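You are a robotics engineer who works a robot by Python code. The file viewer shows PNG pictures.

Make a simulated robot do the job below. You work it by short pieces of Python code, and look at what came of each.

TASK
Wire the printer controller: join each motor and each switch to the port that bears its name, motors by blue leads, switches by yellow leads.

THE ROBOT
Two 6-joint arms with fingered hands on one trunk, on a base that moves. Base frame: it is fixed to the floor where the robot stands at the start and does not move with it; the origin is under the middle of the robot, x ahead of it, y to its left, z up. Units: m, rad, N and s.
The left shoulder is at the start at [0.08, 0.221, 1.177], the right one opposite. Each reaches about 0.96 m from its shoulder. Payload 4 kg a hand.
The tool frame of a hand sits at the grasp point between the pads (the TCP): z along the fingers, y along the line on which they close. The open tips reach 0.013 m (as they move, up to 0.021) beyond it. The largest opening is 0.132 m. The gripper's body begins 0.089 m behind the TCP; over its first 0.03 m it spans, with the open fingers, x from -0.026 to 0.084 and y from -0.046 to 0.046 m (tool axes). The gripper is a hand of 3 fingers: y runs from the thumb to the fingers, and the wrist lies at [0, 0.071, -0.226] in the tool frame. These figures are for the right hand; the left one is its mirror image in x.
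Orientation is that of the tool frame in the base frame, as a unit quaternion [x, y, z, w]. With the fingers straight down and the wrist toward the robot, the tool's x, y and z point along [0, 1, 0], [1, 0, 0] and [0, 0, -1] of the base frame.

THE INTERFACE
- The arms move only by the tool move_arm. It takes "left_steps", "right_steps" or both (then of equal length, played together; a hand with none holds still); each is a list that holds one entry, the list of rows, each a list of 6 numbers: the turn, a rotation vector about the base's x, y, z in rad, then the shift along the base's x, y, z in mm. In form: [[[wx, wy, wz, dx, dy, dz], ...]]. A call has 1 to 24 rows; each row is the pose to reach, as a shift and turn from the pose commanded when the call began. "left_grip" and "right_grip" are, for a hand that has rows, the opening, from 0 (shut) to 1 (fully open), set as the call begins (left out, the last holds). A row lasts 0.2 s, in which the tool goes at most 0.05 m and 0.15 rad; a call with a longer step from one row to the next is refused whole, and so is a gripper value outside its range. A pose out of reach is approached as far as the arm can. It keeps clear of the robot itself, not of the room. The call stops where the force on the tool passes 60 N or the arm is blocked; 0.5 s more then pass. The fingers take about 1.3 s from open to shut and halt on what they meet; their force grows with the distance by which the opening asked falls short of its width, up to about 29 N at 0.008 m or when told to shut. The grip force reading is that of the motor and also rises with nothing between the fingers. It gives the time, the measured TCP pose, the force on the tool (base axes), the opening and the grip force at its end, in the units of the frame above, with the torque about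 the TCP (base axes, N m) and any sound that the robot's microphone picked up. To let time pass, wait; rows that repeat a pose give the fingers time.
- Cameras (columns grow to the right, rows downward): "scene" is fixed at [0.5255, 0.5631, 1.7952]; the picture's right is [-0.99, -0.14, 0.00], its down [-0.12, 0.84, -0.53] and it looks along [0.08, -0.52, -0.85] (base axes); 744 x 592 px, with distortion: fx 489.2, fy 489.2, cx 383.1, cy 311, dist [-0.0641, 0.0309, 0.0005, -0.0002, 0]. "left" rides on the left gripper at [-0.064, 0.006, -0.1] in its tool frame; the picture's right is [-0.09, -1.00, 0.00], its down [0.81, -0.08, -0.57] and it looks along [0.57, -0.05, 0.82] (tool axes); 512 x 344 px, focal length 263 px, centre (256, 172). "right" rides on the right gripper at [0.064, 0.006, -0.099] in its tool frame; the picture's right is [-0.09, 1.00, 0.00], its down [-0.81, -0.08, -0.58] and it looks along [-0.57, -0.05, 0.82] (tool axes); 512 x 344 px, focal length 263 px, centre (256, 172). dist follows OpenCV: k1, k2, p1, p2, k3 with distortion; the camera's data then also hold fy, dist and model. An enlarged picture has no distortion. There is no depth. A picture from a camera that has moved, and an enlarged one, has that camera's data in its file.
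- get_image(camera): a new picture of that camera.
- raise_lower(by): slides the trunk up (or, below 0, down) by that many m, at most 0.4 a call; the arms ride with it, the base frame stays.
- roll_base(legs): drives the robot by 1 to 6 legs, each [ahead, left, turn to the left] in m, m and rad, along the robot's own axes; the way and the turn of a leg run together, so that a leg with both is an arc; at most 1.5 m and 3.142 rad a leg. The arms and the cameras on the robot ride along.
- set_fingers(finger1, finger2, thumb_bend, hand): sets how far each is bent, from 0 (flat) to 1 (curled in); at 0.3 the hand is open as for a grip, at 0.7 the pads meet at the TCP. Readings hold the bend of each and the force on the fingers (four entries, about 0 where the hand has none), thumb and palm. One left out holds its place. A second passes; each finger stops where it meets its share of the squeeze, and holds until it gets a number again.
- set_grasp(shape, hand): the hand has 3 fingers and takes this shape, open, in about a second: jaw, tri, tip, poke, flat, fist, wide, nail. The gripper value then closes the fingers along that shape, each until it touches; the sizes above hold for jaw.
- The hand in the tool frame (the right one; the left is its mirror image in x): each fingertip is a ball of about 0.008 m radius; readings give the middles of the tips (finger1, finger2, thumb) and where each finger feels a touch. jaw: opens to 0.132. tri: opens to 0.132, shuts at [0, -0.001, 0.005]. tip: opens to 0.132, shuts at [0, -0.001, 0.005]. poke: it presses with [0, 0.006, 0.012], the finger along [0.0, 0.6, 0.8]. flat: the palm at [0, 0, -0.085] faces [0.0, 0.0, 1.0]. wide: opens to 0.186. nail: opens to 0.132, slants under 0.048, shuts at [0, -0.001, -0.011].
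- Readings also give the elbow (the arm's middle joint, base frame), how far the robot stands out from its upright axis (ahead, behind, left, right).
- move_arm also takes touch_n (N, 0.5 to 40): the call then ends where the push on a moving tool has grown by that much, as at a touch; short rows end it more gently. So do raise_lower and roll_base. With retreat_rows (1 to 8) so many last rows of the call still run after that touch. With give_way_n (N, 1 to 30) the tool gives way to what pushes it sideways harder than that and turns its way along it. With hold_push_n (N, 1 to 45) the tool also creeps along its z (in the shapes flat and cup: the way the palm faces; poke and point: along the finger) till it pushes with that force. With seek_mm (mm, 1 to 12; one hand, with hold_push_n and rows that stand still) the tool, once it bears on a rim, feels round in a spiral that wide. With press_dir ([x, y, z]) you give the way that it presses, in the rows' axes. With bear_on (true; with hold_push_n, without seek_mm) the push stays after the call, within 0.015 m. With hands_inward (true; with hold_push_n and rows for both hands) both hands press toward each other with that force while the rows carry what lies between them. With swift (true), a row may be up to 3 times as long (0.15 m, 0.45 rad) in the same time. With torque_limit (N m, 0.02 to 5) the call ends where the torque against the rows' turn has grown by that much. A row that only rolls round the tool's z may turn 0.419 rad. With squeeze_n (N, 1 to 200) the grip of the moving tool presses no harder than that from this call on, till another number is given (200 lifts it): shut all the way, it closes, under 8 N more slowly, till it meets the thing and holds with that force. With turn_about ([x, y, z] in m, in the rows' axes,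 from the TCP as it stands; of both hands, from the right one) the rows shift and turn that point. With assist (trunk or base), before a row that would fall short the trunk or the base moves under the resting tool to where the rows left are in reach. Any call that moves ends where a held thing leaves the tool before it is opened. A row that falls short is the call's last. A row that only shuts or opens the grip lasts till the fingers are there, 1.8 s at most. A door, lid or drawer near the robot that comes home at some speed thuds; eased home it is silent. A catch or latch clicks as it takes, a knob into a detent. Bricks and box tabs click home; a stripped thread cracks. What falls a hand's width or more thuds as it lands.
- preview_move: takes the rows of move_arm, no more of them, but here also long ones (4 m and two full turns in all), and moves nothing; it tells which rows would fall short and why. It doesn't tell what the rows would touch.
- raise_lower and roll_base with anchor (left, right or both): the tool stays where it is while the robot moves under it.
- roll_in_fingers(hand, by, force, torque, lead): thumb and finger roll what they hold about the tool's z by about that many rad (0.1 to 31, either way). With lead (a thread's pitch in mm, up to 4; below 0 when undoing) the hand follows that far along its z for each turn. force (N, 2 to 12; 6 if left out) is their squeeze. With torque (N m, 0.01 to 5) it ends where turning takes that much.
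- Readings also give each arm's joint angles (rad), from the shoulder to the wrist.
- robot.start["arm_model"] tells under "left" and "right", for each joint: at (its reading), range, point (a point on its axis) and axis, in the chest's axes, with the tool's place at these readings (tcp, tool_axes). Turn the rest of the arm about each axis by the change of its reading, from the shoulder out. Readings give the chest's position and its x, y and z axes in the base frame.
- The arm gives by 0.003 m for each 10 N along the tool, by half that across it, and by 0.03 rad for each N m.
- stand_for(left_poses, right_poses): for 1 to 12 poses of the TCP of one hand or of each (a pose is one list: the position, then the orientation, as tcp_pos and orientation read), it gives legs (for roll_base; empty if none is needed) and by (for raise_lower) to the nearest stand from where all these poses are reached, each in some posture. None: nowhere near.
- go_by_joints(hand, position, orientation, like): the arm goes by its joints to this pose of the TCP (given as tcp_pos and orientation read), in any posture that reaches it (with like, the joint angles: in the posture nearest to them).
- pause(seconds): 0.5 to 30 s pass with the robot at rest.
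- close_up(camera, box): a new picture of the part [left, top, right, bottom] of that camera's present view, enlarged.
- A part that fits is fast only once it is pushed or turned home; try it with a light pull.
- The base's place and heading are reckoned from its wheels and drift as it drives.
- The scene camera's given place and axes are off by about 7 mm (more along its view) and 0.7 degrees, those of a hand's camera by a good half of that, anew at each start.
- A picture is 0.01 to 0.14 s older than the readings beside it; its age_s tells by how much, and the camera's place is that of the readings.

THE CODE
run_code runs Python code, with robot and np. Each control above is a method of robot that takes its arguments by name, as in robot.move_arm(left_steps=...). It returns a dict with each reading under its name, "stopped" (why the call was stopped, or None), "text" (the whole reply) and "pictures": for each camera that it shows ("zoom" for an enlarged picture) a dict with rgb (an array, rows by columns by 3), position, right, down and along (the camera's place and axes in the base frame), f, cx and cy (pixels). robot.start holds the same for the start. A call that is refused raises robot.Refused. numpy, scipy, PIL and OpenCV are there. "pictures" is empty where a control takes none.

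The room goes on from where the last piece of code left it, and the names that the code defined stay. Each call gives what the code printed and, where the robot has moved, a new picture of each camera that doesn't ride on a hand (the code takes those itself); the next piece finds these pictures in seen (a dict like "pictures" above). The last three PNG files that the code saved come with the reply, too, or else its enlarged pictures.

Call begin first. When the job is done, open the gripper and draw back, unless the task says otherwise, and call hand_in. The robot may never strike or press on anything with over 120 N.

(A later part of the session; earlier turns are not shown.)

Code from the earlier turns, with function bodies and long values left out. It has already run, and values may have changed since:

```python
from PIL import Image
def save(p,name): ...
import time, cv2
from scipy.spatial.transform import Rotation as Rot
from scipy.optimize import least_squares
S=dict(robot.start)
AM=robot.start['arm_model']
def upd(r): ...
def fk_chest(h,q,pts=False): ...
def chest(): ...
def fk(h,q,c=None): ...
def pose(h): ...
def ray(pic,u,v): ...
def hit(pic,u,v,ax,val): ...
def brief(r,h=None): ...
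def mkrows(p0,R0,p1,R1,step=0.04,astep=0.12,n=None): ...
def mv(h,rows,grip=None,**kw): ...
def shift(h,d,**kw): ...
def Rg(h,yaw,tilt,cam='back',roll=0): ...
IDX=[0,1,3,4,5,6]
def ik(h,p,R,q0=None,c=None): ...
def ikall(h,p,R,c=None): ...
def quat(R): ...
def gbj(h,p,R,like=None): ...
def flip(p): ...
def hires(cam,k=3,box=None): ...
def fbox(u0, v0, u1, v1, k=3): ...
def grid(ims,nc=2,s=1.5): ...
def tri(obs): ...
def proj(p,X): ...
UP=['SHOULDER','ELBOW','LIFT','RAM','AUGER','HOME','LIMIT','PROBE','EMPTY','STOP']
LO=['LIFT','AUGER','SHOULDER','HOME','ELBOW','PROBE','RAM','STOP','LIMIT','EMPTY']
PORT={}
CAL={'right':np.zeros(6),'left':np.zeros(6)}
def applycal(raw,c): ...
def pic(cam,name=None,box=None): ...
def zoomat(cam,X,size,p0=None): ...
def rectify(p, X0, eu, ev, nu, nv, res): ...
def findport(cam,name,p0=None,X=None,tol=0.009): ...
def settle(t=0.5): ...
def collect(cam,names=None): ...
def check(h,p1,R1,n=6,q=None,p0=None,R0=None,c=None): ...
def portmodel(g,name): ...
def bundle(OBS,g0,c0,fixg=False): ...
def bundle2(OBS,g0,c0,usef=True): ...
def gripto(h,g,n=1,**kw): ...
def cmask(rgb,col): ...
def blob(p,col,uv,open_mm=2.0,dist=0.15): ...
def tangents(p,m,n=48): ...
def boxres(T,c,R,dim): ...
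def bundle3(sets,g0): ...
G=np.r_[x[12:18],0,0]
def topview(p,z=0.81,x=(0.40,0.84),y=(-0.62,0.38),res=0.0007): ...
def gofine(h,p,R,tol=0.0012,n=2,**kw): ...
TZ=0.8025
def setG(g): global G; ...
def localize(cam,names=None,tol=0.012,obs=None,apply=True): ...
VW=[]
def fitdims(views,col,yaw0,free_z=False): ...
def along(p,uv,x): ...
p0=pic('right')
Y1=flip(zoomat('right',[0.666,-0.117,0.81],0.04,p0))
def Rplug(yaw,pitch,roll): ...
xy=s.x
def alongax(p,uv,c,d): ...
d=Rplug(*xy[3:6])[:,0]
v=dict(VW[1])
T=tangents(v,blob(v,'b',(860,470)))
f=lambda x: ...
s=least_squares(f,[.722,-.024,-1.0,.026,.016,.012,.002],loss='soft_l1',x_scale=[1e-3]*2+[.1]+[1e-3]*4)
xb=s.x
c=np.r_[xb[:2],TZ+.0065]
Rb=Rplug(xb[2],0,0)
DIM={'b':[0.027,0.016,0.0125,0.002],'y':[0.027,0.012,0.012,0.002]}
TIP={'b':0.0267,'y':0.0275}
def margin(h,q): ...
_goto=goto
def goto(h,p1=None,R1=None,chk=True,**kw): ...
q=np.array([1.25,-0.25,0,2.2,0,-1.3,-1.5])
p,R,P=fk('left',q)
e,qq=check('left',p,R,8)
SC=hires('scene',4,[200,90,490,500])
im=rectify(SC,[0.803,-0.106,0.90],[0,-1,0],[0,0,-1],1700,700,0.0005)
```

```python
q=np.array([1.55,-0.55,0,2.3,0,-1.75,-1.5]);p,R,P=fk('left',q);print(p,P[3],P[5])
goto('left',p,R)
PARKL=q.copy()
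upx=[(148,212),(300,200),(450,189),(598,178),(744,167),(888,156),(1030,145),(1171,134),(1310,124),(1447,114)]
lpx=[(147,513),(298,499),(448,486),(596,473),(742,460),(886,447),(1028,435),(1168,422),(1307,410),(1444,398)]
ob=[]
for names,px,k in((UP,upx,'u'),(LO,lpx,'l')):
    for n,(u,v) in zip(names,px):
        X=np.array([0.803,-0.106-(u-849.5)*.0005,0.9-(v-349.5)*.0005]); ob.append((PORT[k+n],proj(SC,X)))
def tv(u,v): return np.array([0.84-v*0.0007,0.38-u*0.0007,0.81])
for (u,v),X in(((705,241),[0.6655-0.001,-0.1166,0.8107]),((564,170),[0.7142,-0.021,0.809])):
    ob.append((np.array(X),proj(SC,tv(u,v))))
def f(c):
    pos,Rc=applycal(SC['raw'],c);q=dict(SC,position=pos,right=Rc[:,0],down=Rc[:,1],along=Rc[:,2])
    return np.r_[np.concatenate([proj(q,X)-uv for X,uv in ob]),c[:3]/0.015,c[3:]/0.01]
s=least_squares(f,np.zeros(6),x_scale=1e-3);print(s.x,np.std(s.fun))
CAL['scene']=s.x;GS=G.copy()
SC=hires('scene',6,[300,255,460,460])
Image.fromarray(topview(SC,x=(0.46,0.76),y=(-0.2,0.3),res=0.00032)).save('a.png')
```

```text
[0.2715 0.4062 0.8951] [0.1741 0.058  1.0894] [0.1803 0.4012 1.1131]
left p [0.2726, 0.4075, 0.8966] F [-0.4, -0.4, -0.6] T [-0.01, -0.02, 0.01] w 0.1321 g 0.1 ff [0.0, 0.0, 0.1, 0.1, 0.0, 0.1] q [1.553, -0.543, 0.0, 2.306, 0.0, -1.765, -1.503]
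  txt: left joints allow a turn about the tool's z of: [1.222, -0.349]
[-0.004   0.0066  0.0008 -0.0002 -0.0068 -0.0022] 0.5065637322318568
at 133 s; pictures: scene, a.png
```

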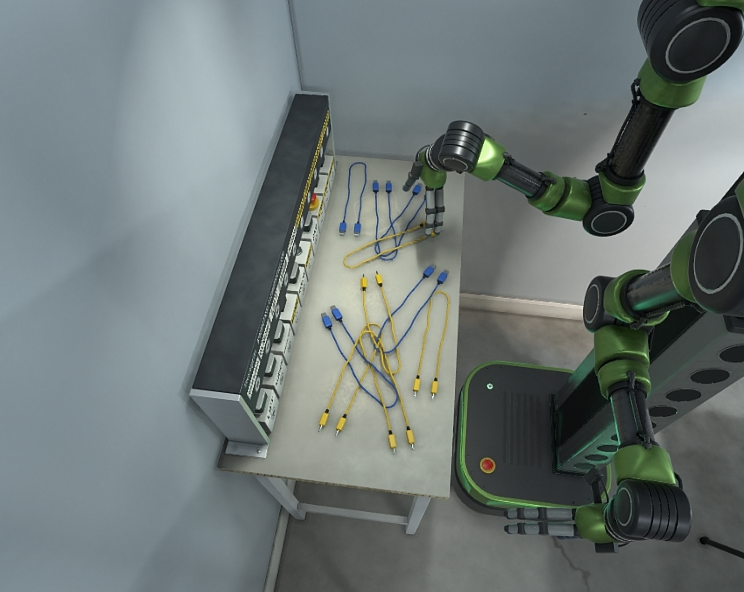

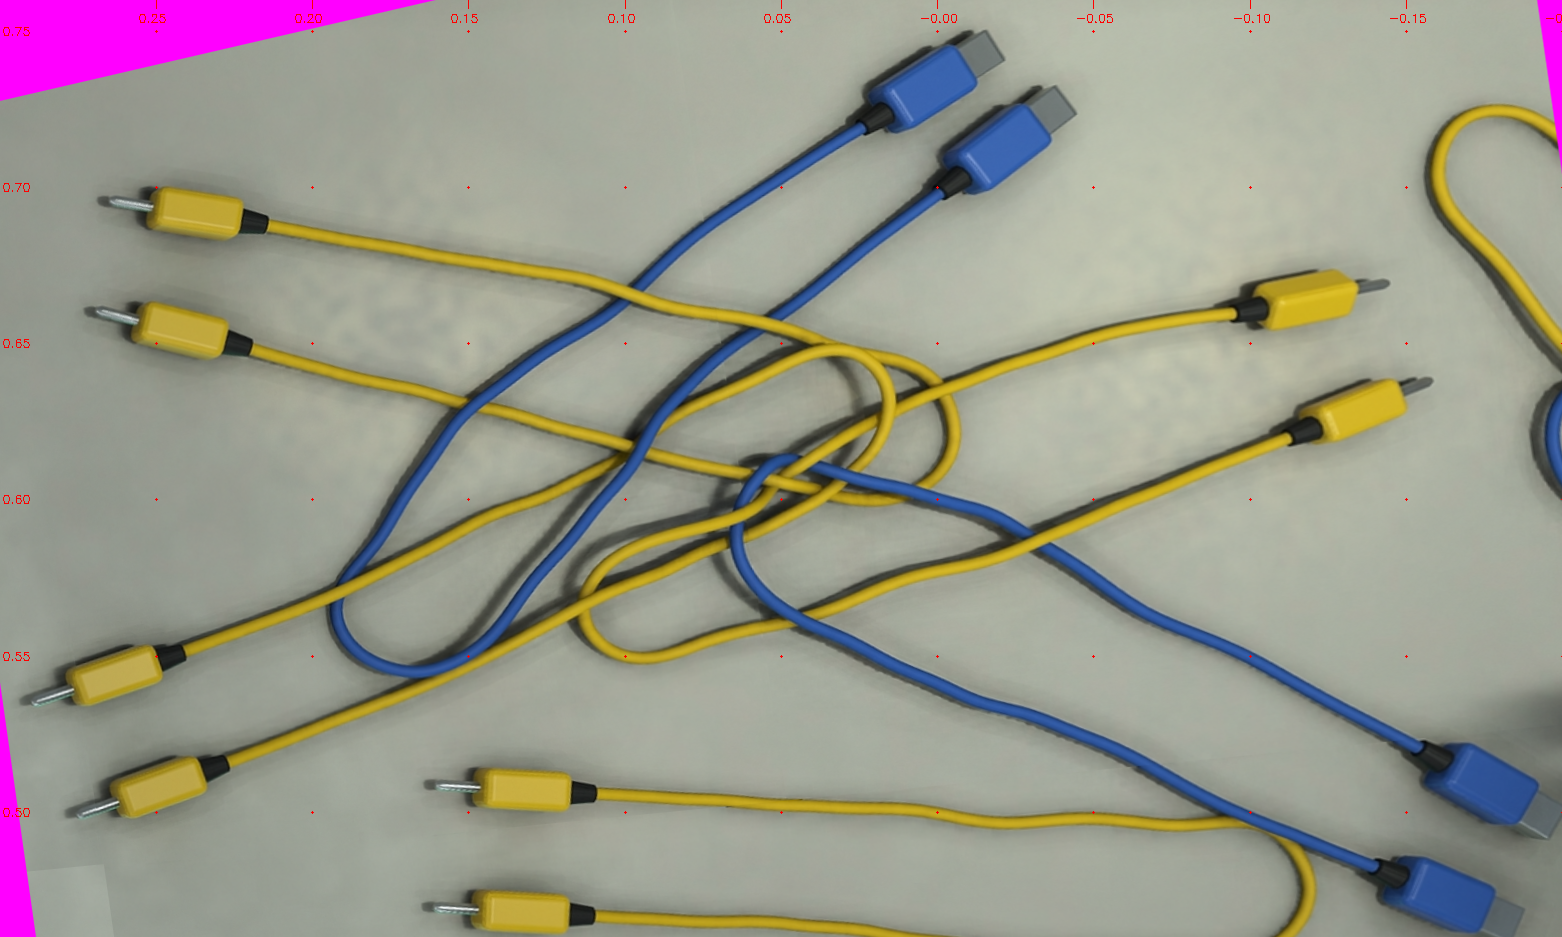

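```python
goto('right',[0.56,0.0,0.88],Rg('right',45,0));settle()
H1=hires('right',5,[80,20,440,240])
Image.fromarray(topview(H1,x=(0.53,0.69),y=(-0.05,0.17),res=0.00016)).save('a.png')
goto('right',[0.58,-0.27,0.88],Rg('right',20,0));settle()
H2=hires('right',4,[60,20,460,240])
Image.fromarray(topview(H2,x=(0.55,0.71),y=(-0.37,-0.15),res=0.00016)).save('b.png')
```

```text
right p [0.562, 0.0027, 0.8802] F [-0.8, -0.2, -0.2] T [0.01, 0.0, 0.0] w 0.132 g 0.2 ff [0.0, 0.1, 0.0, 0.0, 0.0, 0.0] q [-0.689, 0.136, 0.0, 1.679, -0.705, -1.698, -1.803]
  txt: right joints allow a turn about the tool's z of: [0.524, -1.047]
right p [0.5796, -0.2698, 0.8802] F [0.2, -0.3, -0.3] T [-0.01, 0.03, 0.01] w 0.132 g 0.1 ff [0.1, 0.0, 0.0, 0.0, 0.0, 0.0] q [-0.044, -0.009, 0.0, 1.847, -0.661, -1.587, -1.974]
  txt: right joints allow a turn about the tool's z of: [0.698, -0.873]
at 139 s; pictures: scene, a.png, b.png
```

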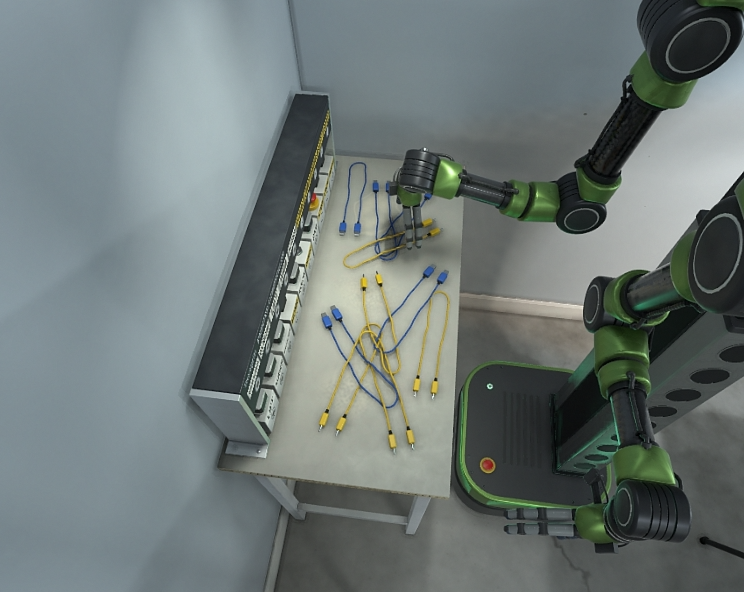

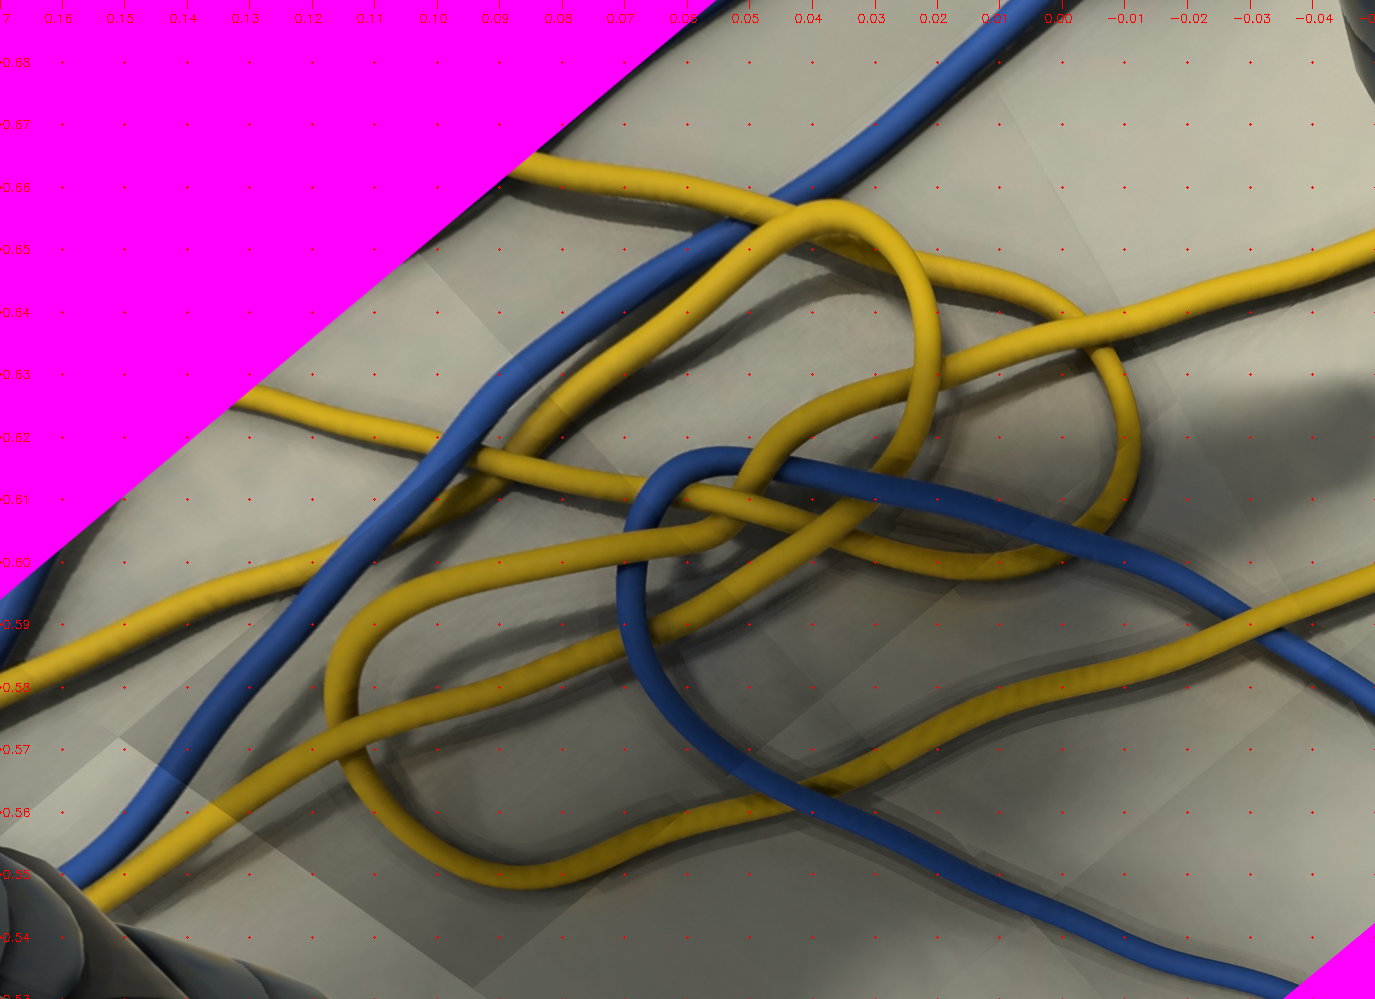

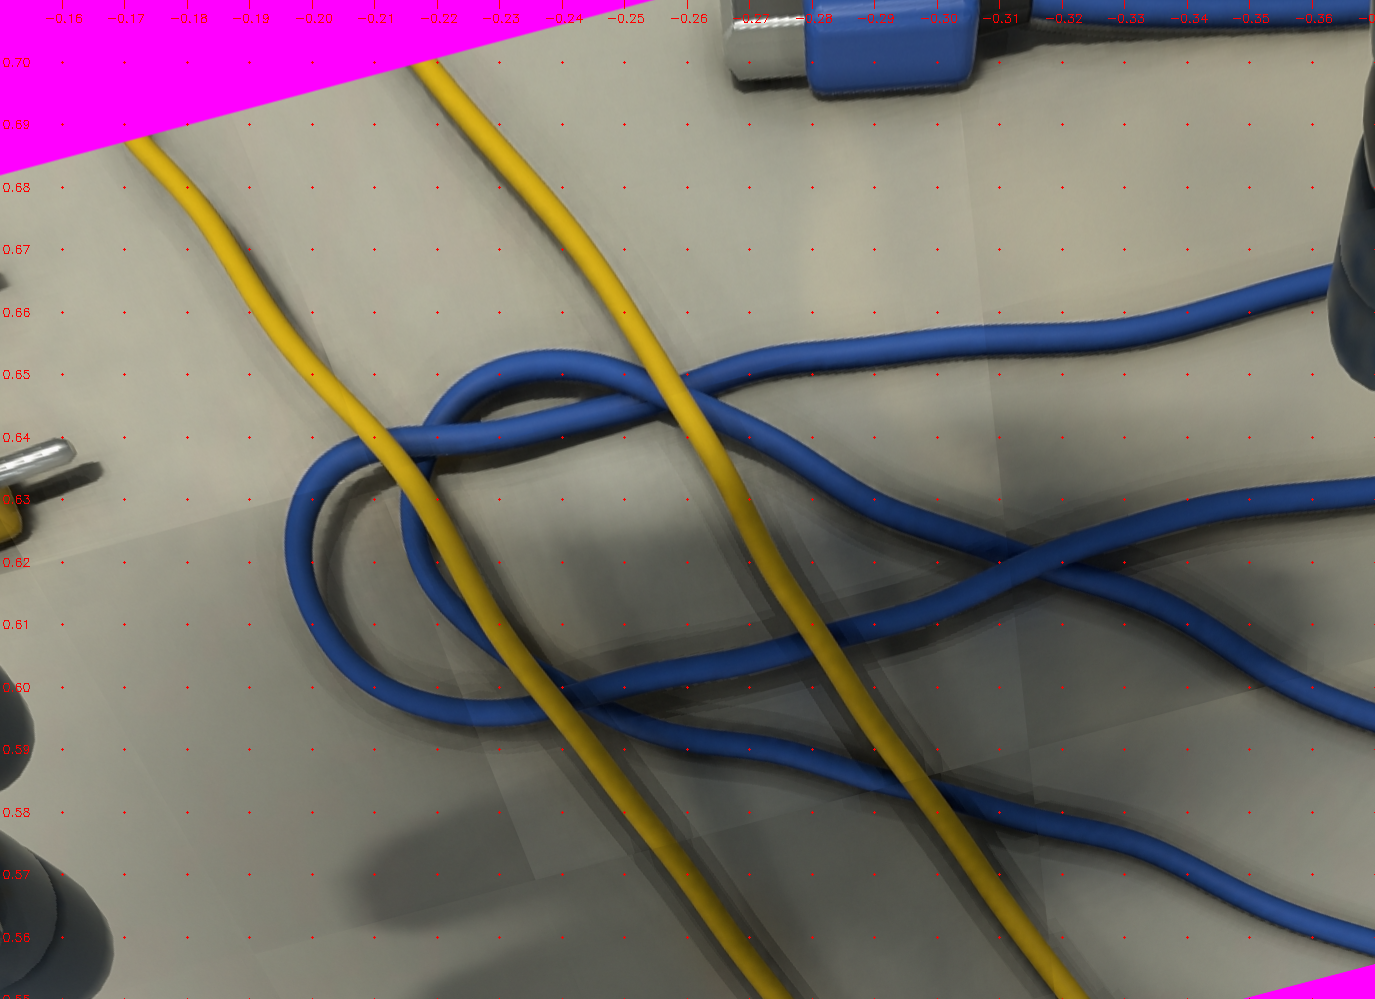

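```python
# faster IK (damped Newton with analytic Jacobian)
_AX={h:[np.array(a)/max(np.linalg.norm(a),1e-9) for a in AM[h]['axis']] for h in('left','right')}
_PT={h:[np.array(a) for a in AM[h]['point']] for h in('left','right')}
def rodr(a,t):
    K=np.array([[0,-a[2],a[1]],[a[2],0,-a[0]],[-a[1],a[0],0]]);return np.eye(3)+np.sin(t)*K+(1-np.cos(t))*K@K
def fkJ(h,q):
    m=AM[h];R=np.eye(3);t=np.zeros(3);A=[];P=[]
    for i in IDX:
        p=_PT[h][i];a=_AX[h][i];A.append(R@a);P.append(R@p+t)
        Ri=rodr(a,q[i]-m['at'][i]);t=R@(p-Ri@p)+t;R=R@Ri
    p=R@np.array(m['tcp'])+t;A=np.array(A);P=np.array(P)
    return p,R@np.array(m['tool_axes']).T,np.r_[np.cross(A,p-P).T,0.3*A.T],P,A
def ik(h,p,R,q0=None,c=None):
    rg=np.array(AM[h]['range'])[IDX];cp,cR=chest() if c is None else c
    p=cR.T@(np.array(p)-cp);R=cR.T@R
    q=np.array(S[h+'_joint angles'] if q0 is None else q0,float).copy()
    for it in range(40):
        pp,RR,J,_,_=fkJ(h,q);e=np.r_[p-pp,0.3*cv2.Rodrigues(R@RR.T)[0].ravel()];n=np.linalg.norm(e)
        if n<2e-4:break
        dq=np.linalg.solve(J.T@J+(1e-4+0.05*n*n)*np.eye(6),J.T@e);dq*=min(1,0.5/np.abs(dq).max())
        x=np.clip(q[IDX]+dq,rg[:,0],rg[:,1])
        if np.abs(x-q[IDX]).max()<1e-4:break
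        q[IDX]=x
    return q,n
def seed(h,yaw):
    s=1 if h=='right' else -1
    return np.array([0,0.4,0,1.2,-0.5,-1.5,np.clip(-1.3-s*np.radians(yaw),-2.9,2.9)])
def cz(y,z,x=0.10): return (np.array([x,y,z]),np.eye(3))
def table(h,p,yaw,tilt,ys=(-0.2,-0.1,0,0.1,0.2,0.3),zs=(1.28,1.35,1.42,1.5,1.58)):
    print(h,np.round(p,3),yaw,tilt,'  y:',ys)
    for z in zs:
        row=[]
        for y in ys:
            q,e=ik(h,p,Rg(h,yaw,tilt),seed(h,yaw),cz(y,z));row.append('%5.2f'%margin(h,q) if e<1e-3 else '   - ')
        print(z,' '.join(row))
t=time.time()
table('right',[0.705,-0.3,0.816],93,6)
table('right',PORT['lRAM']-[0.02,0,0],1,7)
table('right',PORT['uRAM']-[0.02,0,0],1,7)
table('right',[0.665,-0.11,0.816],-80,6)
table('right',[0.51,-0.17,0.816],-120,6)
print(time.time()-t,S['chest position'])
```

```text
right [ 0.705 -0.3    0.816] 93 6   y: (-0.2, -0.1, 0, 0.1, 0.2, 0.3)
1.28  0.05    -     -     -     -     - 
1.35  0.05    -     -     -     -     - 
1.42  0.06    -     -     -     -     - 
1.5  0.06    -     -     -     -     - 
1.58  0.11    -     -     -     -     - 
right [ 0.785 -0.224  0.827] 1 7   y: (-0.2, -0.1, 0, 0.1, 0.2, 0.3)
1.28  0.16  0.18  0.26  0.36  0.48  0.64
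1.35  0.33  0.33  0.40  0.51  0.64  0.48
1.42    -   0.29  0.49  0.52  0.39    - 
1.5    -     -     -     -     -     - 
1.58    -     -     -     -     -     - 
right [0.78  0.01  0.979] 1 7   y: (-0.2, -0.1, 0, 0.1, 0.2, 0.3)
1.28    -     -     -     -     -   0.05
1.35    -   0.12  0.00  0.01  0.07  0.16
1.42    -     -   0.14  0.14  0.20  0.29
1.5    -     -   0.18  0.31  0.36  0.45
1.58    -     -     -   0.12  0.44  0.52
right [ 0.665 -0.11   0.816] -80 6   y: (-0.2, -0.1, 0, 0.1, 0.2, 0.3)
1.28    -     -     -     -     -     - 
1.35    -     -     -     -     -     - 
1.42    -   0.06    -     -     -   0.01
1.5    -     -     -  -0.09 -0.09    - 
1.58    -     -     -     -     -     - 
right [ 0.51  -0.17   0.816] -120 6   y: (-0.2, -0.1, 0, 0.1, 0.2, 0.3)
1.28    -     -     -     -     -     - 
1.35    -     -     -     -     -     - 
1.42  0.01    -     -     -     -     - 
1.5  0.22  0.08    -     -     -     - 
1.58  0.14  0.36  0.25  0.20  0.23    - 
1.3830113410949707 [0.1007, -0.0004, 1.4284]
at 139 s; pictures: none, as the robot has not moved
```

```python
def base_to(y=None,x=0.10,z=None,head=0.0):
    if z is not None and z>S['chest position'][2]+0.008:
        r=upd(robot.raise_lower(by=float(z-S['chest position'][2])))
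    if y is not None:
        bx,by,bh=S['robot x, y, heading'];d=np.array([x-bx,y-by]);c,s=np.cos(bh),np.sin(bh)
        if np.linalg.norm(d)>0.012:
            r=upd(robot.roll_base(legs=[[float(c*d[0]+s*d[1]),float(-s*d[0]+c*d[1]),float(head-bh)]]))
            if r['stopped']:brief(r)
    if z is not None and z<S['chest position'][2]-0.008:
        r=upd(robot.raise_lower(by=float(z-S['chest position'][2])))
    settle();print('base',S['robot x, y, heading'],'chest z',S['chest position'][2],'out',S['stands out'])
goto('right',[0.66,-0.08,0.90],Rg('right',20,20),quiet=True)
base_to(-0.18)
localize('right')
gripto('right',0.3)
gofine('right',np.array([0.703,-0.298,0.85]),Rg('right',88,6));brief({'text':''},'right')
p0=pic('right');zz=flip(zoomat('right',[0.703,-0.29,0.809],0.07,p0));save(zz,'a.png')
```

```text
base [0.094, -0.1808, -0.003] chest z 1.4275 out [0.601, 0.29, 0.443, 0.316]
loc 4 ports; d [ 0.0003  0.0009  0.002   0.0014  0.0002 -0.0003 -0.0004] med res mm 0.01
right p [0.7026, -0.299, 0.8497] F [-0.1, 0.5, -0.4] T [0.03, -0.02, 0.01] w 0.0388 g 0.1 ff [0.0, 0.0, 0.0, 0.1, 0.1, 0.1] q [-0.18, 0.213, 0.0, 1.487, -0.072, -0.993, -2.869]
  txt:
at 149 s; pictures: scene, a.png
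```

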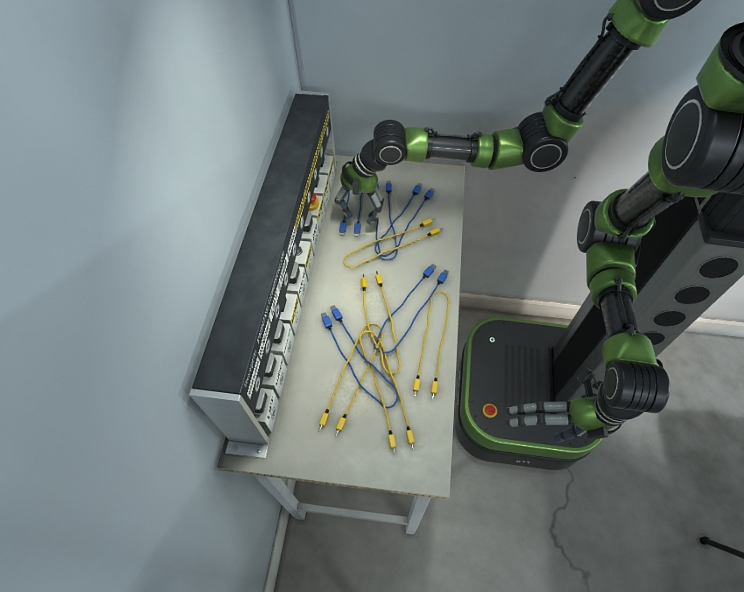

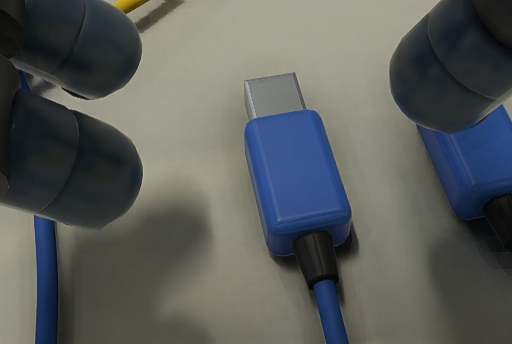

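```python
def cmask(rgb,col):
    a=rgb.astype(np.float32);r,g,b=a[...,0],a[...,1],a[...,2]
    if col=='b': m=(b-r>0.44*b)&(b>40)&(b-g>0.27*b)
    else: m=(r-b>0.55*r)&(r>50)&(g>0.6*r)&(g<1.05*r)
    return m.astype(np.uint8)
def drawplug(p,col,c,R,im=None,s=2,color=(255,0,0)):
    if im is None: im=cv2.resize(p['rgb'],None,fx=s,fy=s,interpolation=cv2.INTER_CUBIC)
    def P(X): return (proj(p,c+np.array(X,float)@R.T)+.5)*s-.5
    def line(a,b): cv2.line(im,tuple((P(a)*16).astype(int)),tuple((P(b)*16).astype(int)),color,1,cv2.LINE_AA,4)
    L,W,H,r=DIM[col];pts=[]
    sph=Rot.random(200,random_state=1).apply([0,0,r])
    for sx in(-1,1):
        for sy in(-1,1):
            for sz in(-1,1): pts+=list(np.array([sx*(L/2-r),sy*(W/2-r),sz*(H/2-r)])+sph)
    cv2.polylines(im,[(cv2.convexHull(P(pts).astype(np.float32))*16).astype(np.int32)],True,color,1,cv2.LINE_AA,4)
    t=TIP[col]
    if col=='b':
        for sy in(-1,1):
            line([L/2,sy*.0058,.004],[t-.002,sy*.0058,.004]);line([t-.002,sy*.0058,.004],[t,sy*.0058,.002])
        line([t-.002,-.0058,.004],[t-.002,.0058,.004]);line([t,-.0058,.002],[t,.0058,.002])
    else:
        v=R.T@(c-p['position']);n=np.cross([1,0,0],v);n/=np.linalg.norm(n)
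        for sy in(-1,1):
            line(np.r_[L/2,0,0]+sy*.00175*n,np.r_[t-.002,0,0]+sy*.00175*n);line(np.r_[t-.002,0,0]+sy*.00175*n,np.r_[t,0,0]+sy*.0008*n)
        line(np.r_[t,0,0]-.0008*n,np.r_[t,0,0]+.0008*n)
    line([-.023,0,0],[-L/2,0,0])
    return im
def bodymask(p,col,c,R,grow=0.006):
    m=cmask(p['rgb'],col);z=(c-p['position'])@p['along']
    L,W,H,r=DIM[col]
    pts=np.array([[sx*(L/2+grow*.7),sy*(W/2+grow),sz*(H/2+grow*.5)] for sx in(-1,1) for sy in(-1,1) for sz in(-1,1)])
    roi=np.zeros_like(m);cv2.fillConvexPoly(roi,cv2.convexHull(proj(p,c+pts@R.T).astype(np.int32)),1)
    m=cv2.morphologyEx(m&roi,cv2.MORPH_CLOSE,np.ones((3,3),np.uint8))
    k=max(3,int(0.0048/z*p['f'])|1)
    core=cv2.morphologyEx(m,cv2.MORPH_OPEN,cv2.getStructuringElement(cv2.MORPH_ELLIPSE,(k,k)))
    n,lab,st,cen=cv2.connectedComponentsWithStats(core)
    if n<2:return None
    uv=proj(p,c);j=1+np.argmin(np.linalg.norm(cen[1:]-uv,axis=1)-0.5*np.sqrt(st[1:,4]))
    k2=max(3,int(0.0012/z*p['f'])|1)
    return cv2.dilate((lab==j).astype(np.uint8),np.ones((k2,k2),np.uint8))&m
def halfh(col,roll):
    L,W,H,r=DIM[col];return abs(np.sin(roll))*(W/2-r)+abs(np.cos(roll))*(H/2-r)+r
def fittable(p,col,xy,yaw,rolls=None):
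    best=None;c=np.r_[xy[:2],TZ+.006];R=Rplug(np.radians(yaw),0,0)
    for it in range(2):
        m=bodymask(p,col,c,R,0.008 if it==0 else 0.003);T=tangents(p,m);best=None
        for r0 in (rolls or ((0,) if col=='b' else (0,0.5,-0.5))):
            def f(x):
                return np.r_[boxres(T,np.r_[x[:2],TZ+halfh(col,x[3])+x[4]],Rplug(x[2],x[5],x[3]),DIM[col])/1.5e-4,x[4]/0.0003,x[5]/0.01,(x[3]-r0)/(0.03 if col=='b' else 0.5)]
            s=least_squares(f,np.r_[c[:2],np.arctan2(R[1,0],R[0,0]),r0,0,0],loss='soft_l1',x_scale=[1e-3,1e-3,.1,.1,1e-3,.1])
            if best is None or s.cost<best.cost:best=s
        x=best.x;c=np.r_[x[:2],TZ+halfh(col,x[3])+x[4]];R=Rplug(x[2],x[5],x[3])
    print('plug',c,'yaw %.1f roll %.1f pitch %.1f'%tuple(np.degrees(x[[2,3,5]])),'res mm %.2f'%(np.std(best.fun[:len(T)])*.15))
    return c,R
c,Rp=fittable(zz,'b',[0.703,-0.29],93)
Image.fromarray(drawplug(zz,'b',c,Rp)).save('a.png')
```

```text
plug [ 0.7117 -0.2889  0.8037] yaw 94.6 roll -0.0 pitch -5.7 res mm 0.21
at 149 s; pictures: a.png
```

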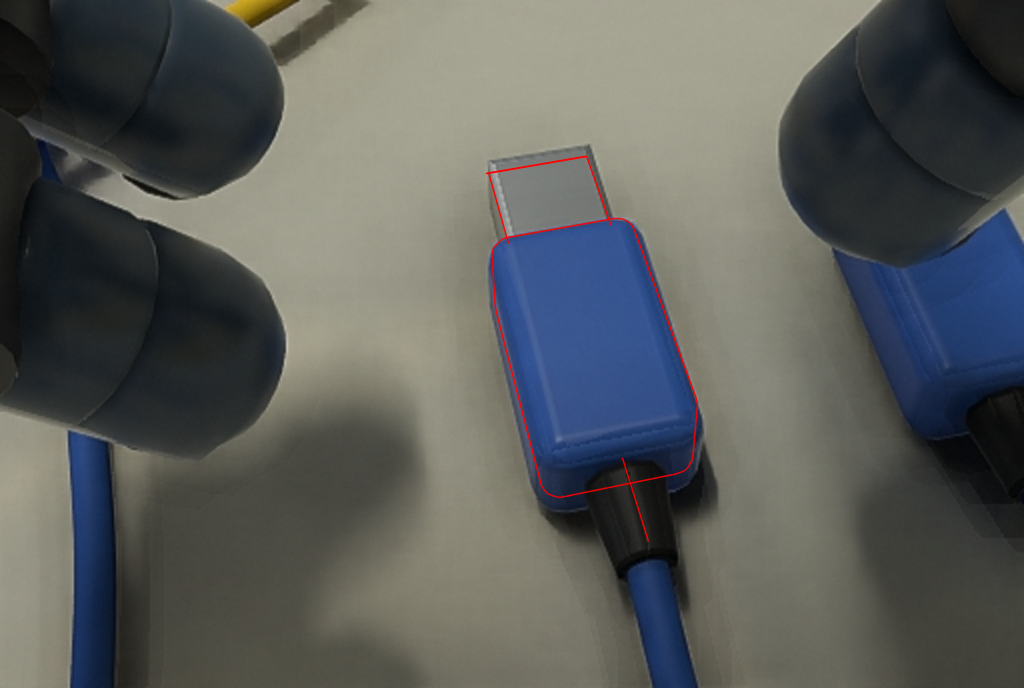

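```python
def cmask(rgb,col):
    a=cv2.GaussianBlur(rgb,(0,0),0.7).astype(np.float32);r,g,b=a[...,0],a[...,1],a[...,2]
    if col=='b':
        m=(b-r>0.44*b)&(b>40)&(b-g>0.27*b)
        weak=(b-r>0.2*b)&(b>55)&(b-g>0.14*b)&((b-g)>0.47*(b-r))
        m=m|(weak&(cv2.dilate(m.astype(np.uint8),np.ones((21,21),np.uint8))>0))
    else: m=(r-b>0.5*r)&(r>50)&(g>0.6*r)&(g<1.05*r)
    return m.astype(np.uint8)
def rob(r): return np.sign(r)*np.sqrt(2*(np.sqrt(1+r*r)-1))
def fittable(p,col,xy,yaw,rolls=None):
    best=None;c=np.r_[xy[:2],TZ+.006];R=Rplug(np.radians(yaw),0,0)
    for it in range(2):
        m=bodymask(p,col,c,R,0.008 if it==0 else 0.003);T=tangents(p,m);best=None
        for r0 in (rolls or ((0,) if col=='b' else (0,0.5,-0.5))):
            def f(x):
                return np.r_[rob(boxres(T,np.r_[x[:2],TZ+halfh(col,x[3])+x[4]],Rplug(x[2],x[5],x[3]),DIM[col])/3e-4),x[4]/0.0003,x[5]/0.01,(x[3]-r0)/(0.03 if col=='b' else 0.5)]
            s=least_squares(f,np.r_[c[:2],np.arctan2(R[1,0],R[0,0]),r0,0,0],x_scale=[1e-3,1e-3,.1,.1,1e-3,.1])
            if best is None or s.cost<best.cost:best=s
        x=best.x;c=np.r_[x[:2],TZ+halfh(col,x[3])+x[4]];R=Rplug(x[2],x[5],x[3])
    print('plug',c,'yaw %.1f roll %.1f pitch %.1f'%tuple(np.degrees(x[[2,3,5]])),'res mm %.2f'%(np.std(best.fun[:len(T)])*.3))
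    global LASTM;LASTM=m
    return c,R
c,Rp=fittable(zz,'b',[0.71,-0.29],93)
im=drawplug(zz,'b',c,Rp)
cs,_=cv2.findContours(cv2.resize(LASTM,None,fx=2,fy=2,interpolation=cv2.INTER_NEAREST),cv2.RETR_EXTERNAL,cv2.CHAIN_APPROX_NONE);cv2.drawContours(im,cs,-1,(0,255,0),1)
Image.fromarray(im).save('a.png')
T=tangents(zz,LASTM)
s=least_squares(lambda x:rob(boxres(T,np.r_[x[:2],TZ+.006],Rplug(x[2],0,0),[x[3],x[4],x[5],.002])/1e-4),[.711,-.29,1.65,.027,.016,.012],x_scale=1e-3);print(s.x,s.fun.std()*.1)
print(zz['rgb'][250,265:290:3],zz['rgb'][170,100],zz['rgb'][60,440])
```

```text
plug [ 0.711  -0.2924  0.8081] yaw 94.6 roll 0.0 pitch -0.7 res mm 0.18
[ 0.7109 -0.2927  1.6568  0.0259  0.0161  0.0129] 0.11484858701962282
[[111 108  94]
 [ 96  94  89]
 [ 38  46  62]
 [ 34  44  67]
 [ 31  42  66]
 [ 28  38  60]
 [ 20  30  49]
 [ 20  28  49]
 [ 20  29  49]] [32 34 32] [36 40 42]
at 149 s; pictures: a.png
```

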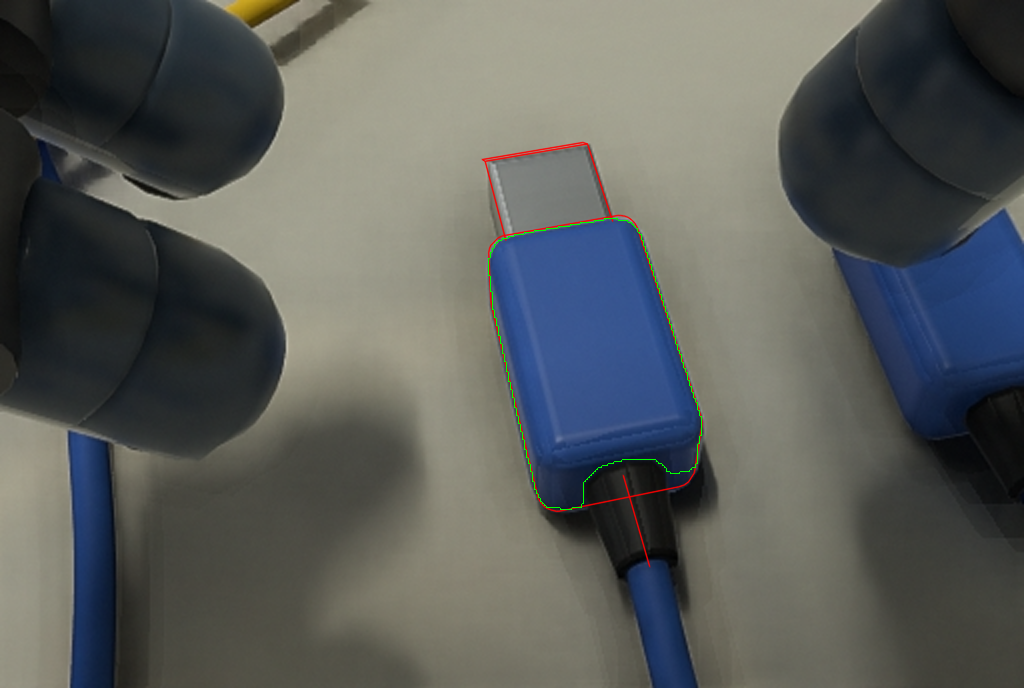

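```python
def dvec(yaw): return np.array([np.cos(np.radians(yaw)),np.sin(np.radians(yaw)),0])
h='right';yaw=93
R=Rg(h,yaw,6);tgt=c-0.0072*Rp[:,0]+0.0015*R[:,1];tgt[2]=0.833
gripto(h,0.19)
gofine(h,tgt,R,tol=0.0008);print(pose(h)[0]-tgt,S['right_fingertips'])
r=mv(h,[[0,0,0,0,0,-1.5*k] for k in range(1,15)],touch_n=2);brief(r,h);print(S['right_fingertips'])
settle()
save(flip(hires(h,4,[120,80,380,250])),'a.png')
```

```text
[ 0.001  -0.0003 -0.0003] [[0.0115, 0.0215, 0.0052], [-0.0122, 0.0207, 0.0045], [-0.0001, -0.0216, 0.0044]]
right p [0.7114, -0.2999, 0.8153] F [0.4, -0.7, 1.1] T [-0.01, 0.05, 0.03] w 0.0255 g 0.1 ff [0.3, 0.1, 0.0, 0.1, 0.0, 0.0] q [-0.166, 0.246, 0.0, 1.346, -0.003, -0.888, -2.986]
STOPPED: stopped in row 14 (right hand): the force on the tool changed by as much as was asked; the commanded pose now lies on the row's line, as far along as the tool got
  txt: right joints allow a turn about the tool's z of: [2.967, 0.0] | stopped in row 14 (right hand): the force on the tool changed by as much as was asked; the commanded pose now lies on the row's line, as far along as the tool got
[[0.0115, 0.0215, 0.0052], [-0.0122, 0.0207, 0.0045], [-0.0001, -0.0216, 0.0044]]
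at 157 s; pictures: scene, a.png
```

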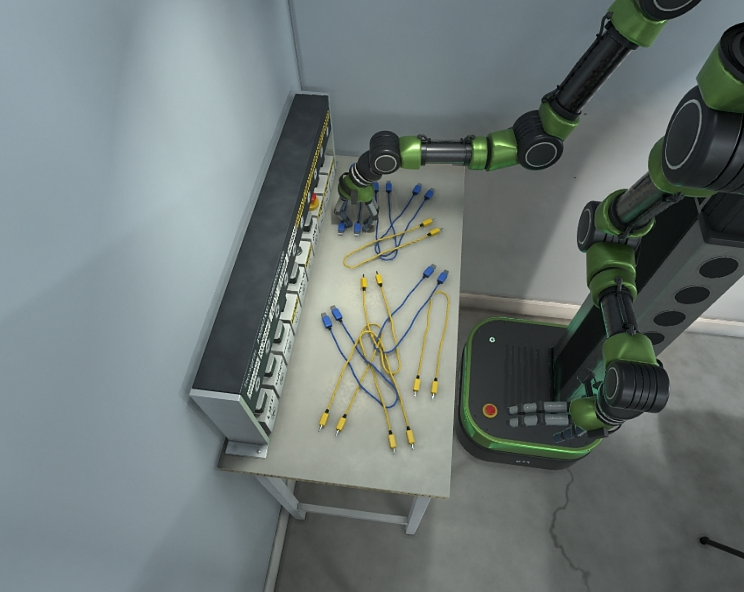

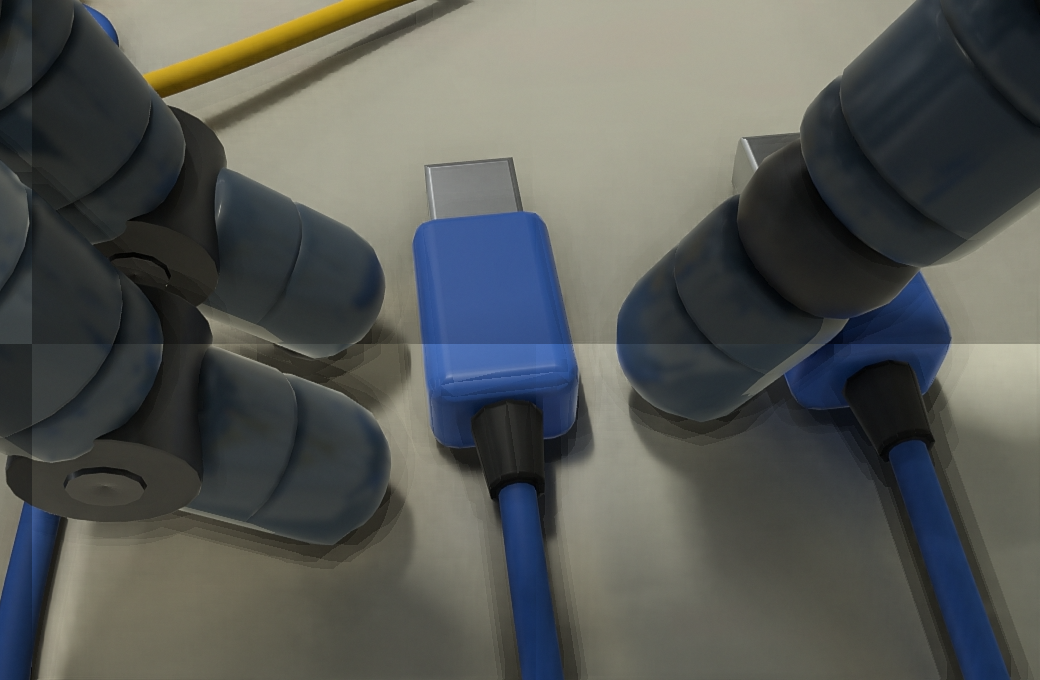

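```python
r=gripto(h,0.0,squeeze_n=20);brief(r,h);print(S['right_fingertips'],S['right_bend']);settle()
print(r['text'])
a=flip(hires(h,5,[190,100,330,230]))
r=mv(h,[[0,0,0,0,0,5*k] for k in range(1,7)]);settle();brief(r,h);print(S['right_fingertips'])
b=flip(hires(h,5,[190,100,330,230]))
Image.fromarray(grid([a['rgb'],b['rgb']],2,1)).save('a.png')
```

```text
right p [0.7113, -0.2999, 0.8154] F [0.0, -0.1, 1.0] T [0.01, 0.01, -0.02] w 0.0118 g 20.0 ff [6.5, 9.7, 0.0, 0.0, 17.6, 0.0] q [-0.166, 0.244, 0.0, 1.346, -0.003, -0.887, -2.986]
  txt: right joints allow a turn about the tool's z of: [2.967, 0.0]
[[0.0119, 0.0114, 0.0035], [-0.012, 0.016, 0.0051], [-0.0001, -0.0113, 0.0025]] [0.68, 0.65, 0.67]
time_s: 157.9
left_tcp_pos: [0.2717, 0.2266, 0.8967]
left_orientation: [0.647, 0.682, 0.248, 0.236]
left_wrist_force: [1.0, 0.0, 0.2]
left_mean force: [0.09, -0.17, 0.05]
left_torque: [0.0, 0.03, 0.01]
left_width: 0.1321
left_grip_force: 0.0
left_shape: jaw
left_bend: [0.3, 0.3, 0.3]
left_finger forces: [0.0, 0.1, 0.1, 0.0, 0.0, 0.0]
left_fingertips: [[-0.0121, 0.0741, 0.0047], [0.0118, 0.0742, 0.0046], [-0.0004, -0.0748, 0.0036]]
left_joint angles: [1.555, -0.541, 0.0, 2.306, 0.0, -1.766, -1.504]
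left_elbow: [0.174, -0.1216, 1.087]
right_tcp_pos: [0.7113, -0.2999, 0.8154]
right_orientation: [0.722, -0.69, -0.035, -0.033]
right_wrist_force: [0.0, -0.1, 1.0]
right_mean force: [-0.16, -0.11, 0.31]
right_torque: [0.01, 0.01, -0.02]
right_width: 0.0118
right_grip_force: 20.0
right_shape: jaw
right_bend: [0.68, 0.65, 0.67]
right_finger forces: [6.5, 9.7, 0.0, 0.0, 17.6, 0.0]
right_fingertips: [[0.0119, 0.0114, 0.0035], [-0.012, 0.016, 0.0051], [-0.0001, -0.0113, 0.0025]]
right_touch: [[0.0105, 0.0074, 0.0064], [-0.0114, 0.0097, 0.0047], [-0.0008, -0.006, 0.0042]]
right_joint angles: [-0.166, 0.244, 0.0, 1.346, -0.003, -0.887, -2.986]
right_elbow: [0.3005, -0.3815, 1.0716]
right joints allow a turn about the tool's z of: [2.967, 0.0]
trunk travel left (down, up): [-0.68, 0.16]
robot x, y, heading: [0.094, -0.1808, -0.003]
stands out: [0.674, 0.29, 0.443, 0.303]
chest position: [0.0985, -0.1812, 1.4271]
chest axes: [[1.0, -0.0014, -0.0016], [0.0014, 1.0, -0.0001], [0.0016, 0.0001, 1.0]]
right p [0.7119, -0.2994, 0.8447] F [0.4, -0.1, 0.3] T [0.0, -0.01, 0.03] w 0.0114 g 19.9 ff [7.2, 10.7, 0.1, 0.0, 19.1, 0.1] q [-0.166, 0.243, 0.0, 1.435, -0.002, -0.974, -2.986]
  txt: right joints allow a turn about the tool's z of: [2.443, 0.0]
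[[0.0119, 0.0114, 0.0035], [-0.012, 0.016, 0.0051], [-0.0005, -0.0108, 0.0032]]
at 161 s; pictures: scene, a.png
```

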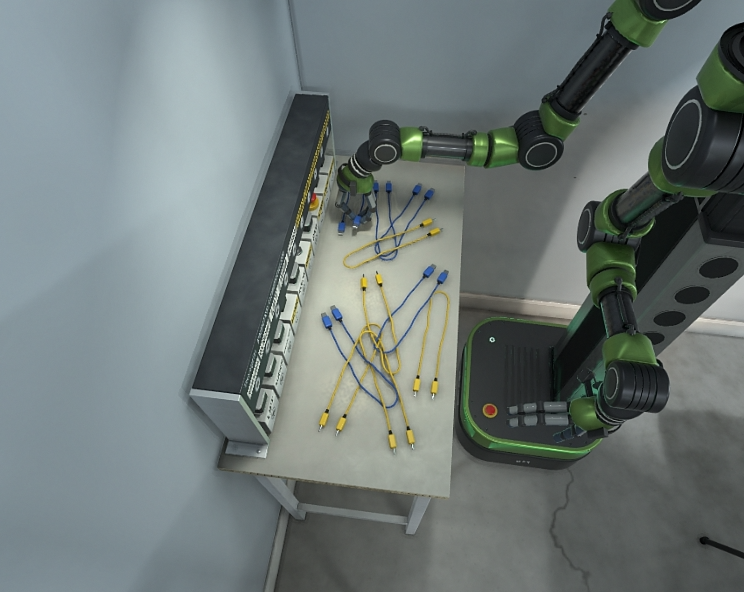

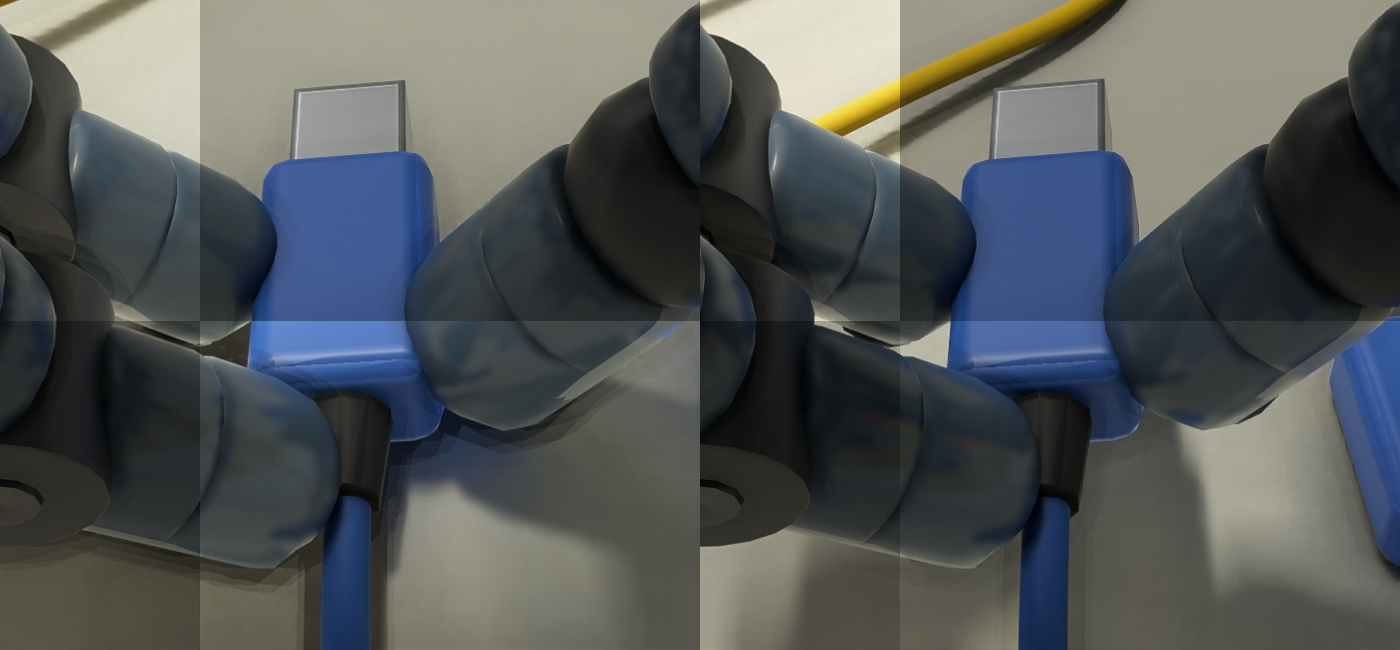

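```python
def toolpose(p):
    # tool pose belonging to a picture, from the raw camera pose (more digits than the readings)
    pos,Rc=p['raw']; m=MOUNT[p['cam']]; R=Rc@m[1].T; return pos-R@m[0],R
MOUNT={}
for hh in('left','right'):
    p=pic(hh);tp,tR=pose(hh);MOUNT[hh]=(tR.T@(p['raw'][0]-tp),tR.T@p['raw'][1]);print(MOUNT[hh])
def tipedges(col,c,R,o):
    L=DIM[col][0];t=TIP[col];E=[]
    if col=='b':
        v=R.T@(o-c)
        for sy in(-1,1):
            zz_=-.004 if v[1]*sy>.006 else .004
            for u in np.linspace(L/2+.005,t-.003,5): E.append(([u,sy*.006,zz_],[1,0,0],[0,sy,0]))
        for w in np.linspace(-.0045,.0045,7):
            E.append(([t-.002,w,.004] if v[2]>-v[0]+t else [t,w,.002],[0,1,0],[1,0,0]))
    else:
        v=R.T@(c-o);n=np.cross([1,0,0],v);n/=np.linalg.norm(n);up=np.cross(n,[1,0,0]);up*=-np.sign(up@v)
        for sy in(-1,1):
            for u in np.linspace(L/2+.0075,t-.0025,6): E.append((np.r_[u,0,0]+sy*.00175*n,[1,0,0],sy*n))
        for w in(-.0003,0,.0003,0): E.append((np.r_[t,0,0]+w*n+.0008*up,n,[1,0,0]))
    return [tuple(np.array(x,float) for x in e) for e in E]
def edgeplanes(p,col,c,R,rng=0.0012):
    g=cv2.GaussianBlur(p['rgb'].astype(np.float32),(0,0),0.8);out=[];Rc=np.array([p['right'],p['down'],p['along']]).T
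    z=(c-p['position'])@p['along'];n_=rng*p['f']/z
    for X,d,outw in tipedges(col,c,R,p['position']):
        Xw=c+R@X;a=proj(p,Xw);tv_=proj(p,Xw+R@d*1e-3)-a;tv_/=np.linalg.norm(tv_);e=np.array([-tv_[1],tv_[0]])
        if e@(proj(p,Xw+R@outw*1e-3)-a)<0:e=-e
        ss=np.arange(-n_,n_,0.5);pr=0
        for k in(-2,-1,0,1,2):
            pts=(a+k*tv_+ss[:,None]*e).astype(np.float32);pr=pr+cv2.remap(g,pts[None,:,0],pts[None,:,1],cv2.INTER_LINEAR)[0]/5
        gr=np.linalg.norm(pr[2:]-pr[:-2],axis=1)
        if gr.max()<4:continue
        pk=[i for i in range(1,len(gr)-1) if gr[i]>=gr[i-1] and gr[i]>gr[i+1] and gr[i]>max(4,0.25*gr.max())]
        if not pk:continue
        q=a+ss[pk[-1]+1]*e
        nn=Rc@np.array([e[0]*p['f'],e[1]*p['f'],e@([p['cx'],p['cy']]-q)]);nn/=np.linalg.norm(nn)
        out.append((nn,X,q))
    return out
def fithand(p,col,c0,R0,sp=(.002,.002,.0008),sr=(.06,.035,.12),show=None,verbose=True):
    # c0,R0 prior pose in the base frame; sp along plug x,y,z ; sr about plug x,y,z
    c,R=c0,R0;x=np.zeros(6);E=[]
    if col=='y': sr=(0.5,)+tuple(sr[1:])
    m=bodymask(p,col,c0,R0,0.005);T=tangents(p,m,60)
    for it in range(3):
        def f(x):
            c=c0+R0@x[:3];R=R0@Rot.from_rotvec(x[3:]).as_matrix()
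            r=boxres(T,c,R,DIM[col])/2e-4; r=np.where(r>0,np.sqrt(np.log1p(r*r)),rob(r))*0.6
            e=np.array([n@(c+R@X-p['position']) for n,X,_ in E])/1.5e-4
            return np.r_[r,np.sign(e)*np.sqrt(np.log1p(e*e)),x[:3]/sp,x[3:]/sr]
        s=least_squares(f,x,x_scale=[1e-3]*3+[.05]*3);x=s.x
        c=c0+R0@x[:3];R=R0@Rot.from_rotvec(x[3:]).as_matrix()
        if it<2:E=edgeplanes(p,col,c,R,0.0012 if it==0 else 0.0007)
    if verbose:print('fit dpos mm',(x[:3]*1000).round(2),'drot deg',np.degrees(x[3:]).round(1),'cost %.1f'%s.cost,len(E))
    im=drawplug(p,col,c,R)
    for _,_,q in E: cv2.circle(im,tuple(((q+.5)*2-.5).astype(int)),2,(0,255,0),-1)
    if show: Image.fromarray(im).save(show)
    global LASTIM;LASTIM=im
    return c,R
# prior: lying level on the table at the closing pose
tp,tR=toolpose(a);cl=np.r_[tp[:2]+0.008*dvec(88)[:2],TZ+.00625];Rl=Rplug(np.radians(88),0,0)
HP=(tR.T@(cl-tp),tR.T@Rl)
p0=pic(h);tp,tR=toolpose(p0)
zz=flip(zoomat(h,tp+tR@HP[0]+tR@HP[1][:,0]*0.004,0.042,p0))
c1,R1=fithand(zz,'b',tp+tR@HP[0],tR@HP[1],show='a.png')
HP=(tR.T@(c1-tp),tR.T@R1);print(HP)
```

```text
(array([-0.065 ,  0.0061, -0.0998]), array([[-0.0898,  0.8168,  0.5699],
       [-0.996 , -0.0725, -0.053 ],
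       [-0.002 , -0.5723,  0.82  ]]))
(array([ 0.0655,  0.006 , -0.0999]), array([[-0.0932, -0.8135, -0.5741],
       [ 0.9956, -0.0764, -0.0534],
       [-0.0004, -0.5765,  0.8171]]))
fit dpos mm [0.34 2.35 0.36] drot deg [-7.1 -2.8 -3.3] cost 39.5 17
(array([-0.0078,  0.0017,  0.008 ]), array([[-0.9902, -0.1266, -0.0595],
       [-0.1334,  0.9826,  0.1294],
       [ 0.0421,  0.1361, -0.9898]]))
at 161 s; pictures: a.png
```

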